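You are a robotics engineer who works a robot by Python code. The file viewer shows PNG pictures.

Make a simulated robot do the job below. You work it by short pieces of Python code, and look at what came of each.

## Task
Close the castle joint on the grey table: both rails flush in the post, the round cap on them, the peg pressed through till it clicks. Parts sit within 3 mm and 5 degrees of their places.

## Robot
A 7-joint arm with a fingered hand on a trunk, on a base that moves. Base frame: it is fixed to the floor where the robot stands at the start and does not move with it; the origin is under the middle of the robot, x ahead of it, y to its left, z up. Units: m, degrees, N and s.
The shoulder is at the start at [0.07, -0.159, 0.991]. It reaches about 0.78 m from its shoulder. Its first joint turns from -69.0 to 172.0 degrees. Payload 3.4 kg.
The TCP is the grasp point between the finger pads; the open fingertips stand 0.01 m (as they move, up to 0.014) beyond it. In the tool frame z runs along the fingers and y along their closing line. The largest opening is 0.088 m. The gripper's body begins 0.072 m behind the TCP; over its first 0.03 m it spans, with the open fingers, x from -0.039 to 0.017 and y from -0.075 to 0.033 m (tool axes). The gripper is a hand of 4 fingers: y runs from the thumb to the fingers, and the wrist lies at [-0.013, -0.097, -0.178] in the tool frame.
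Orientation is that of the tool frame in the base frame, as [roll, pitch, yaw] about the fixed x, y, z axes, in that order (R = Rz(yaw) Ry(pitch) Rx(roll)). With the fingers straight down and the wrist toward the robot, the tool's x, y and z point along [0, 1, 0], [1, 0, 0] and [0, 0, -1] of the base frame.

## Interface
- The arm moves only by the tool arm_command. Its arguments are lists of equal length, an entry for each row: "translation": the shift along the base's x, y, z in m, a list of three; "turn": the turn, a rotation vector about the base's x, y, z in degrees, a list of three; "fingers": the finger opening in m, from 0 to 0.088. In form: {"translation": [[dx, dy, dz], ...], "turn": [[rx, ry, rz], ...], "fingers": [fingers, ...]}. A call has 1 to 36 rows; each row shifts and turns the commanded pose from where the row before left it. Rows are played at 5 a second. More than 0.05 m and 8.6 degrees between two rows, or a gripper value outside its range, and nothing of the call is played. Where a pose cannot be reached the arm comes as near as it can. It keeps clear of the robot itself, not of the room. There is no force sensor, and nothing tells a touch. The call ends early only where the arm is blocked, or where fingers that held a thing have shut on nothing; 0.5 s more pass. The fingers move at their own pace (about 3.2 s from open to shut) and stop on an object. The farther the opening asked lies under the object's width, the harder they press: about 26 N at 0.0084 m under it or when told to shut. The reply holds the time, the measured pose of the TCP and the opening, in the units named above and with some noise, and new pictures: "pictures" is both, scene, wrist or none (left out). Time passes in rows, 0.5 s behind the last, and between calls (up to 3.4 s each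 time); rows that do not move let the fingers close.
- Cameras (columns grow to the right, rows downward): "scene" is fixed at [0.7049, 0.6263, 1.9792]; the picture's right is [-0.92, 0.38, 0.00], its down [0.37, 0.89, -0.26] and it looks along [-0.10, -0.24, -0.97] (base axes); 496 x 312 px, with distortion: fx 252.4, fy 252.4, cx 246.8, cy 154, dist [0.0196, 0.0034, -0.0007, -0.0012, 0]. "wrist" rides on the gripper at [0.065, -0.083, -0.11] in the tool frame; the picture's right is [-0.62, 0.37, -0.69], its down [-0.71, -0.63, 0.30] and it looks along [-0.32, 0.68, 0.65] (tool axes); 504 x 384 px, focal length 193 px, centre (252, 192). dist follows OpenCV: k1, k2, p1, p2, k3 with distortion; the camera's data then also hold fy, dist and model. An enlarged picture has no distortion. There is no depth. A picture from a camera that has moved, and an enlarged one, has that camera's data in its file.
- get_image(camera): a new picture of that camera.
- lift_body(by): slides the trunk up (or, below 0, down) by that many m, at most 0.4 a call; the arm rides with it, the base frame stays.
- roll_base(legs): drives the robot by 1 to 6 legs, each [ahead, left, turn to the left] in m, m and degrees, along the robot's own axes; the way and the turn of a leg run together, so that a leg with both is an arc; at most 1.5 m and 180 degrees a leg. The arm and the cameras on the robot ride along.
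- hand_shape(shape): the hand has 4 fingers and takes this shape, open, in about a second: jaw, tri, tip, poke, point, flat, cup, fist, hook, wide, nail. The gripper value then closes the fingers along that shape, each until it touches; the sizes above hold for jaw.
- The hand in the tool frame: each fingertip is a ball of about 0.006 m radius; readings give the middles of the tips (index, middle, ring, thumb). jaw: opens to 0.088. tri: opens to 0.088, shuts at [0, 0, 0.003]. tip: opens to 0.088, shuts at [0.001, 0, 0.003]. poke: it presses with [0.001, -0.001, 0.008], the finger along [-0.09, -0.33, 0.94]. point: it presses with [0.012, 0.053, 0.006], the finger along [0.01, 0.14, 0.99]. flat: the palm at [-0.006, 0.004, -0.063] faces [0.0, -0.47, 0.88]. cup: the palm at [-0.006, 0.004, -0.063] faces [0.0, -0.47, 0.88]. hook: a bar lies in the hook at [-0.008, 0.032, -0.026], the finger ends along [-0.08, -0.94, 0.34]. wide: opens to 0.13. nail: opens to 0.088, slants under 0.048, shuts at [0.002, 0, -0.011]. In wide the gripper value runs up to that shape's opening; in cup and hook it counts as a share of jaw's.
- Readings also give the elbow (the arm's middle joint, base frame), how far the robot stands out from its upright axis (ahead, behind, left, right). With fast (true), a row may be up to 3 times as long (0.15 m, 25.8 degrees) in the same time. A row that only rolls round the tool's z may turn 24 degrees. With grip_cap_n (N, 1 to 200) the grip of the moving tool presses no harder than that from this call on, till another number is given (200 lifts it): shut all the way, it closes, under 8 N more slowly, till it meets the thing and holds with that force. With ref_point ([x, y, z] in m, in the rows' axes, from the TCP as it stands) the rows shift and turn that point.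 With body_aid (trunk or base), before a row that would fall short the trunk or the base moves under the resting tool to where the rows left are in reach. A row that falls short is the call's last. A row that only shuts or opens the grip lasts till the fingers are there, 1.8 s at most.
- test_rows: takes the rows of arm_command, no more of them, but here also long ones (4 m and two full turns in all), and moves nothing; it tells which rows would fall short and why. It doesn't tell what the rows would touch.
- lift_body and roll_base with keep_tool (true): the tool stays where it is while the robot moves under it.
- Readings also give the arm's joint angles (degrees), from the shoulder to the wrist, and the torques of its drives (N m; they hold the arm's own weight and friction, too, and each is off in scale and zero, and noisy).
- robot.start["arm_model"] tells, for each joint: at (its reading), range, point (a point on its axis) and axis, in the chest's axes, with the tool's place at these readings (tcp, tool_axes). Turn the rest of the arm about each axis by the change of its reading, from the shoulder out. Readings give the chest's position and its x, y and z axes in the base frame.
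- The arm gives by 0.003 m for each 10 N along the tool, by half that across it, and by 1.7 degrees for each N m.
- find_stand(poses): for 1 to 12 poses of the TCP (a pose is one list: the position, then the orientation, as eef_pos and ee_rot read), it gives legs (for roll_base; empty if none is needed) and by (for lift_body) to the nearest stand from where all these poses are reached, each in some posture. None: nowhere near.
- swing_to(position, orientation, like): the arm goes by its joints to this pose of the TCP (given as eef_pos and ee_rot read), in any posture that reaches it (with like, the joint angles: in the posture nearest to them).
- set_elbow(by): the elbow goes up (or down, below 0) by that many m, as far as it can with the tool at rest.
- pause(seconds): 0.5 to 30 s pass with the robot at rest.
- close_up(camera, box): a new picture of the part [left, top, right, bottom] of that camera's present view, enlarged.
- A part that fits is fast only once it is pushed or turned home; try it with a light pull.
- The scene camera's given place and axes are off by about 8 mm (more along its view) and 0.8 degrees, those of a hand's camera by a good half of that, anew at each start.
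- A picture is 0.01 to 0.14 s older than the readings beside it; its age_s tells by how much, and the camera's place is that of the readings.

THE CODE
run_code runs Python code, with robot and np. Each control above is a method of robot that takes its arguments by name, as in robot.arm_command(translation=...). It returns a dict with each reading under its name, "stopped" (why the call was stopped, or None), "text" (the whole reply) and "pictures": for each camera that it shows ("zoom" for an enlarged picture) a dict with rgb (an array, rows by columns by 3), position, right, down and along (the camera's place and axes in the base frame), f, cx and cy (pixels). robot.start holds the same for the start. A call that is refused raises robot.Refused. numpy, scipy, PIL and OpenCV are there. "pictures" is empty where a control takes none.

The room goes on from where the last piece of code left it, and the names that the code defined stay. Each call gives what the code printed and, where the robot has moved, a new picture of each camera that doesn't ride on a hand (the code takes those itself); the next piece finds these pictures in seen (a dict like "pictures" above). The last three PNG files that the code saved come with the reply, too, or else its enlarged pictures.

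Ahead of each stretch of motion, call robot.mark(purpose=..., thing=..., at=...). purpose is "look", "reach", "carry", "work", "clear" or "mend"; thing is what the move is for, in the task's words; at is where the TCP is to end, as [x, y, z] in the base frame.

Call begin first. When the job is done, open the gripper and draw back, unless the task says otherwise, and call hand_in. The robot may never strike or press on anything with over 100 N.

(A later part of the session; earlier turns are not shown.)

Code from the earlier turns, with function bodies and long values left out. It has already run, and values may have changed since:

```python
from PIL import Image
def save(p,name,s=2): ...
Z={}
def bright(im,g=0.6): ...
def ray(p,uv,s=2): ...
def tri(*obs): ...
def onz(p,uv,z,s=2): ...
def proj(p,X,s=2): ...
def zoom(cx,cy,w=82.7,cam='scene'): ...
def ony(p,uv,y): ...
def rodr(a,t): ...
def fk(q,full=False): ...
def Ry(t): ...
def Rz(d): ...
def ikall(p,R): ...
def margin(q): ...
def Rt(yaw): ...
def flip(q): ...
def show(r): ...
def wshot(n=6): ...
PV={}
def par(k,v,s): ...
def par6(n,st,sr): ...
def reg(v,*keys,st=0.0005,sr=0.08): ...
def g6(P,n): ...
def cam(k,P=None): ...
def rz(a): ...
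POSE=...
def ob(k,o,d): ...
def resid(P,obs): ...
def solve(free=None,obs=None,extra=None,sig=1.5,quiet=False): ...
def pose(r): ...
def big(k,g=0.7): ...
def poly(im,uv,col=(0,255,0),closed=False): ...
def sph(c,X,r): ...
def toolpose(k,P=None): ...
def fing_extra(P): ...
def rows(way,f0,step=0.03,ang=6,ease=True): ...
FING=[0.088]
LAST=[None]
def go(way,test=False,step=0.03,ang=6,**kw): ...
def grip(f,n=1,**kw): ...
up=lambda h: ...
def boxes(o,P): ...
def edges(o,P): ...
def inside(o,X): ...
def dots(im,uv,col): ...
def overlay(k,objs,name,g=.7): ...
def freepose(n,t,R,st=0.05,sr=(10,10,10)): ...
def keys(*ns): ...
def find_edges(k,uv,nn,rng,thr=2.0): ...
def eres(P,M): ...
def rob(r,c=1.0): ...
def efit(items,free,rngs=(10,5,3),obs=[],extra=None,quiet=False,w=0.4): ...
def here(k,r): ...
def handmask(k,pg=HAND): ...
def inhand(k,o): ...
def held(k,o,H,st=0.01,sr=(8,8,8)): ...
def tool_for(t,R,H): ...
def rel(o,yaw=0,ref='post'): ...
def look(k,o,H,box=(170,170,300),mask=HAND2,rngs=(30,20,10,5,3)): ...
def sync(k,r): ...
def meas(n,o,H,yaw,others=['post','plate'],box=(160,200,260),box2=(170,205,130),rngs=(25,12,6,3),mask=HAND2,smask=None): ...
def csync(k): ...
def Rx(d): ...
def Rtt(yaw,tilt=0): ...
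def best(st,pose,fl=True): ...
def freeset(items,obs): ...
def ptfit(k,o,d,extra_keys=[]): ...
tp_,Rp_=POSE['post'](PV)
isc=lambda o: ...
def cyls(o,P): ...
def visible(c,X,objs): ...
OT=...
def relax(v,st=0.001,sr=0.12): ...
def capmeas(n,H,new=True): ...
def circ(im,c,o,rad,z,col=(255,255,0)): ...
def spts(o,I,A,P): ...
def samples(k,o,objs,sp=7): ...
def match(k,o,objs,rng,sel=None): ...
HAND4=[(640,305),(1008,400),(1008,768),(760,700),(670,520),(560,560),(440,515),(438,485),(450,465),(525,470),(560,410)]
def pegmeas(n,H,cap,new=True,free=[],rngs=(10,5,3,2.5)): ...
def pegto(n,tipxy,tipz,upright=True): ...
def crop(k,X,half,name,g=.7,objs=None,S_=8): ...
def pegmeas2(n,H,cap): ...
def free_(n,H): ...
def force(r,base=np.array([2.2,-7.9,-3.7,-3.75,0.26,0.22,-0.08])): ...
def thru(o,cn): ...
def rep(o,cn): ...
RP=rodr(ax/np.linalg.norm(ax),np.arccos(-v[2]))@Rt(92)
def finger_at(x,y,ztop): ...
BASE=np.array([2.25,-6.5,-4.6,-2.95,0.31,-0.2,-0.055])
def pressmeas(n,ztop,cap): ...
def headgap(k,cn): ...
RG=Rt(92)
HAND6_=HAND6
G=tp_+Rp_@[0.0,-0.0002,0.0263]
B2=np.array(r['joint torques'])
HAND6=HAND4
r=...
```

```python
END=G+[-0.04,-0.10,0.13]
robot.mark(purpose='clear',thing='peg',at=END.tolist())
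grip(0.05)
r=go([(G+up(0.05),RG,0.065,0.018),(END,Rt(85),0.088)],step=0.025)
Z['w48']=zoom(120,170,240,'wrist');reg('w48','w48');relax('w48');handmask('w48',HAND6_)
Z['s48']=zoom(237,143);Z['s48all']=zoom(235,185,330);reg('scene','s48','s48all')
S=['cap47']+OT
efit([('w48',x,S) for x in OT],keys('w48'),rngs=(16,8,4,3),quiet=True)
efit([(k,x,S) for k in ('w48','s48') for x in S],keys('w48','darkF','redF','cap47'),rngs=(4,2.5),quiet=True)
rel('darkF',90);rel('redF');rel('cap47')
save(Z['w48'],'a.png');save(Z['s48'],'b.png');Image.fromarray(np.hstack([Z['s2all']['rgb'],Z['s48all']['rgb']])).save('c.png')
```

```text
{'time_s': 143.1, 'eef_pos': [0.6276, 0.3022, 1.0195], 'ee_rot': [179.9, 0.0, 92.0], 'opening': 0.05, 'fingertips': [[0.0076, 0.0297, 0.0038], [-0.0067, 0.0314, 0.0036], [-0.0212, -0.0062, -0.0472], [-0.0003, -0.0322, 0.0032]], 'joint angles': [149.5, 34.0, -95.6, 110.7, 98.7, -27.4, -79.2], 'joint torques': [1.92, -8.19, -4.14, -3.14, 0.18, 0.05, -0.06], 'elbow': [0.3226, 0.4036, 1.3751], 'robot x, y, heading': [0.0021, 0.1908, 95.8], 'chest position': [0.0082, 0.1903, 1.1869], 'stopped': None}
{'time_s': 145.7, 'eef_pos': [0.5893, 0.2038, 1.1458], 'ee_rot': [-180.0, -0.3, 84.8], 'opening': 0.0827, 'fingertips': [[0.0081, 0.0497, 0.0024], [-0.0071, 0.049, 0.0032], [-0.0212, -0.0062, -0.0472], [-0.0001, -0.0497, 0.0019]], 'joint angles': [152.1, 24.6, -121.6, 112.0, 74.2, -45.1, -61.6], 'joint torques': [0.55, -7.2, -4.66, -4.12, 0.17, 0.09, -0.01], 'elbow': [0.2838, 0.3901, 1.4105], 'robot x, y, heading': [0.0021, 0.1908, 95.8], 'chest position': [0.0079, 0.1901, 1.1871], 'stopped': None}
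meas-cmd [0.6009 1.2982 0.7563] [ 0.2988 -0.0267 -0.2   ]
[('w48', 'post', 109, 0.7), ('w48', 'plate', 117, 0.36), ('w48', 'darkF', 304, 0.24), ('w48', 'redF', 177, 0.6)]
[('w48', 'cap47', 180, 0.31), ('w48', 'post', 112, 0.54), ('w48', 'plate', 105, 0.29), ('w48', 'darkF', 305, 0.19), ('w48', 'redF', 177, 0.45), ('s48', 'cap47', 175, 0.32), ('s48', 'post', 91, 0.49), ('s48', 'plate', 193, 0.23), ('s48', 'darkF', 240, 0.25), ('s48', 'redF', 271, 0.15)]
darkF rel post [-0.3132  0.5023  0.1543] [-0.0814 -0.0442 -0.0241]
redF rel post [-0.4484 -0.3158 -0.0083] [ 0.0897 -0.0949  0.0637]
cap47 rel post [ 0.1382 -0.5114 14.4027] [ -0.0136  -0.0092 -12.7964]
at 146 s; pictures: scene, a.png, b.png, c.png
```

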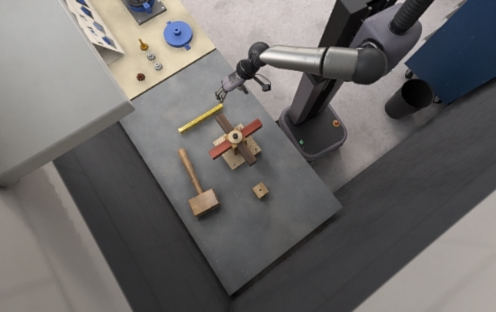

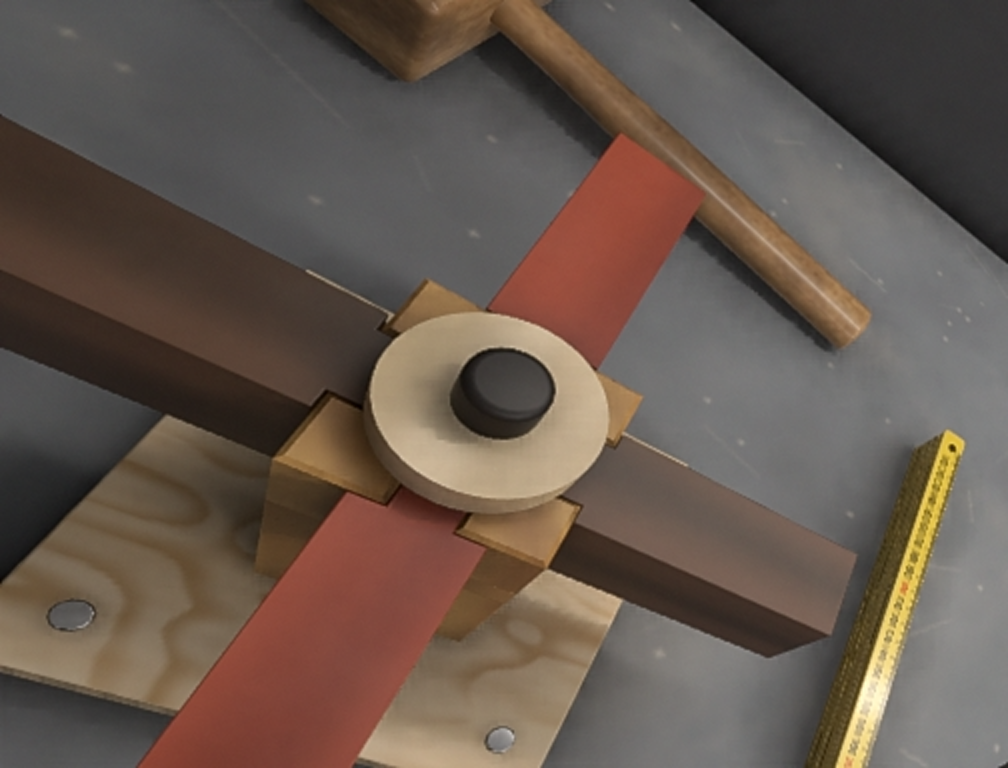

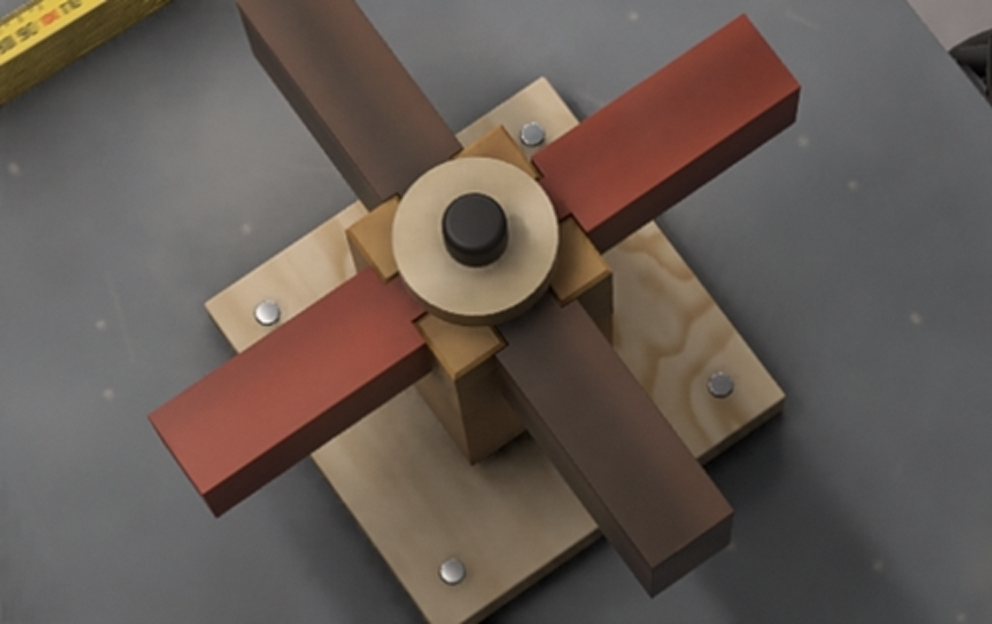

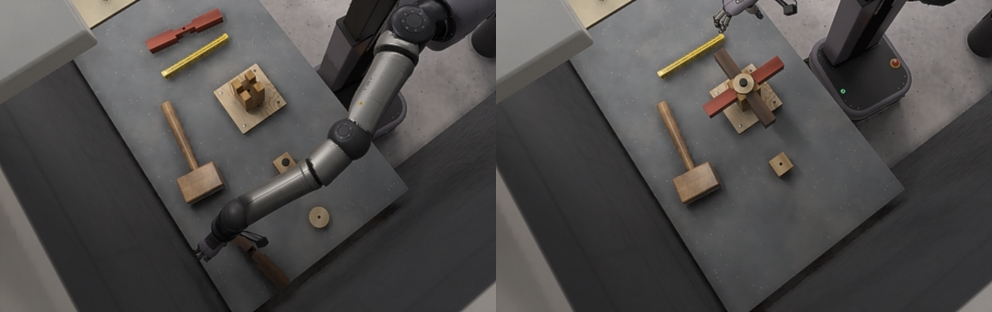

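Request:
hand_in()

```text
Handed in.
```

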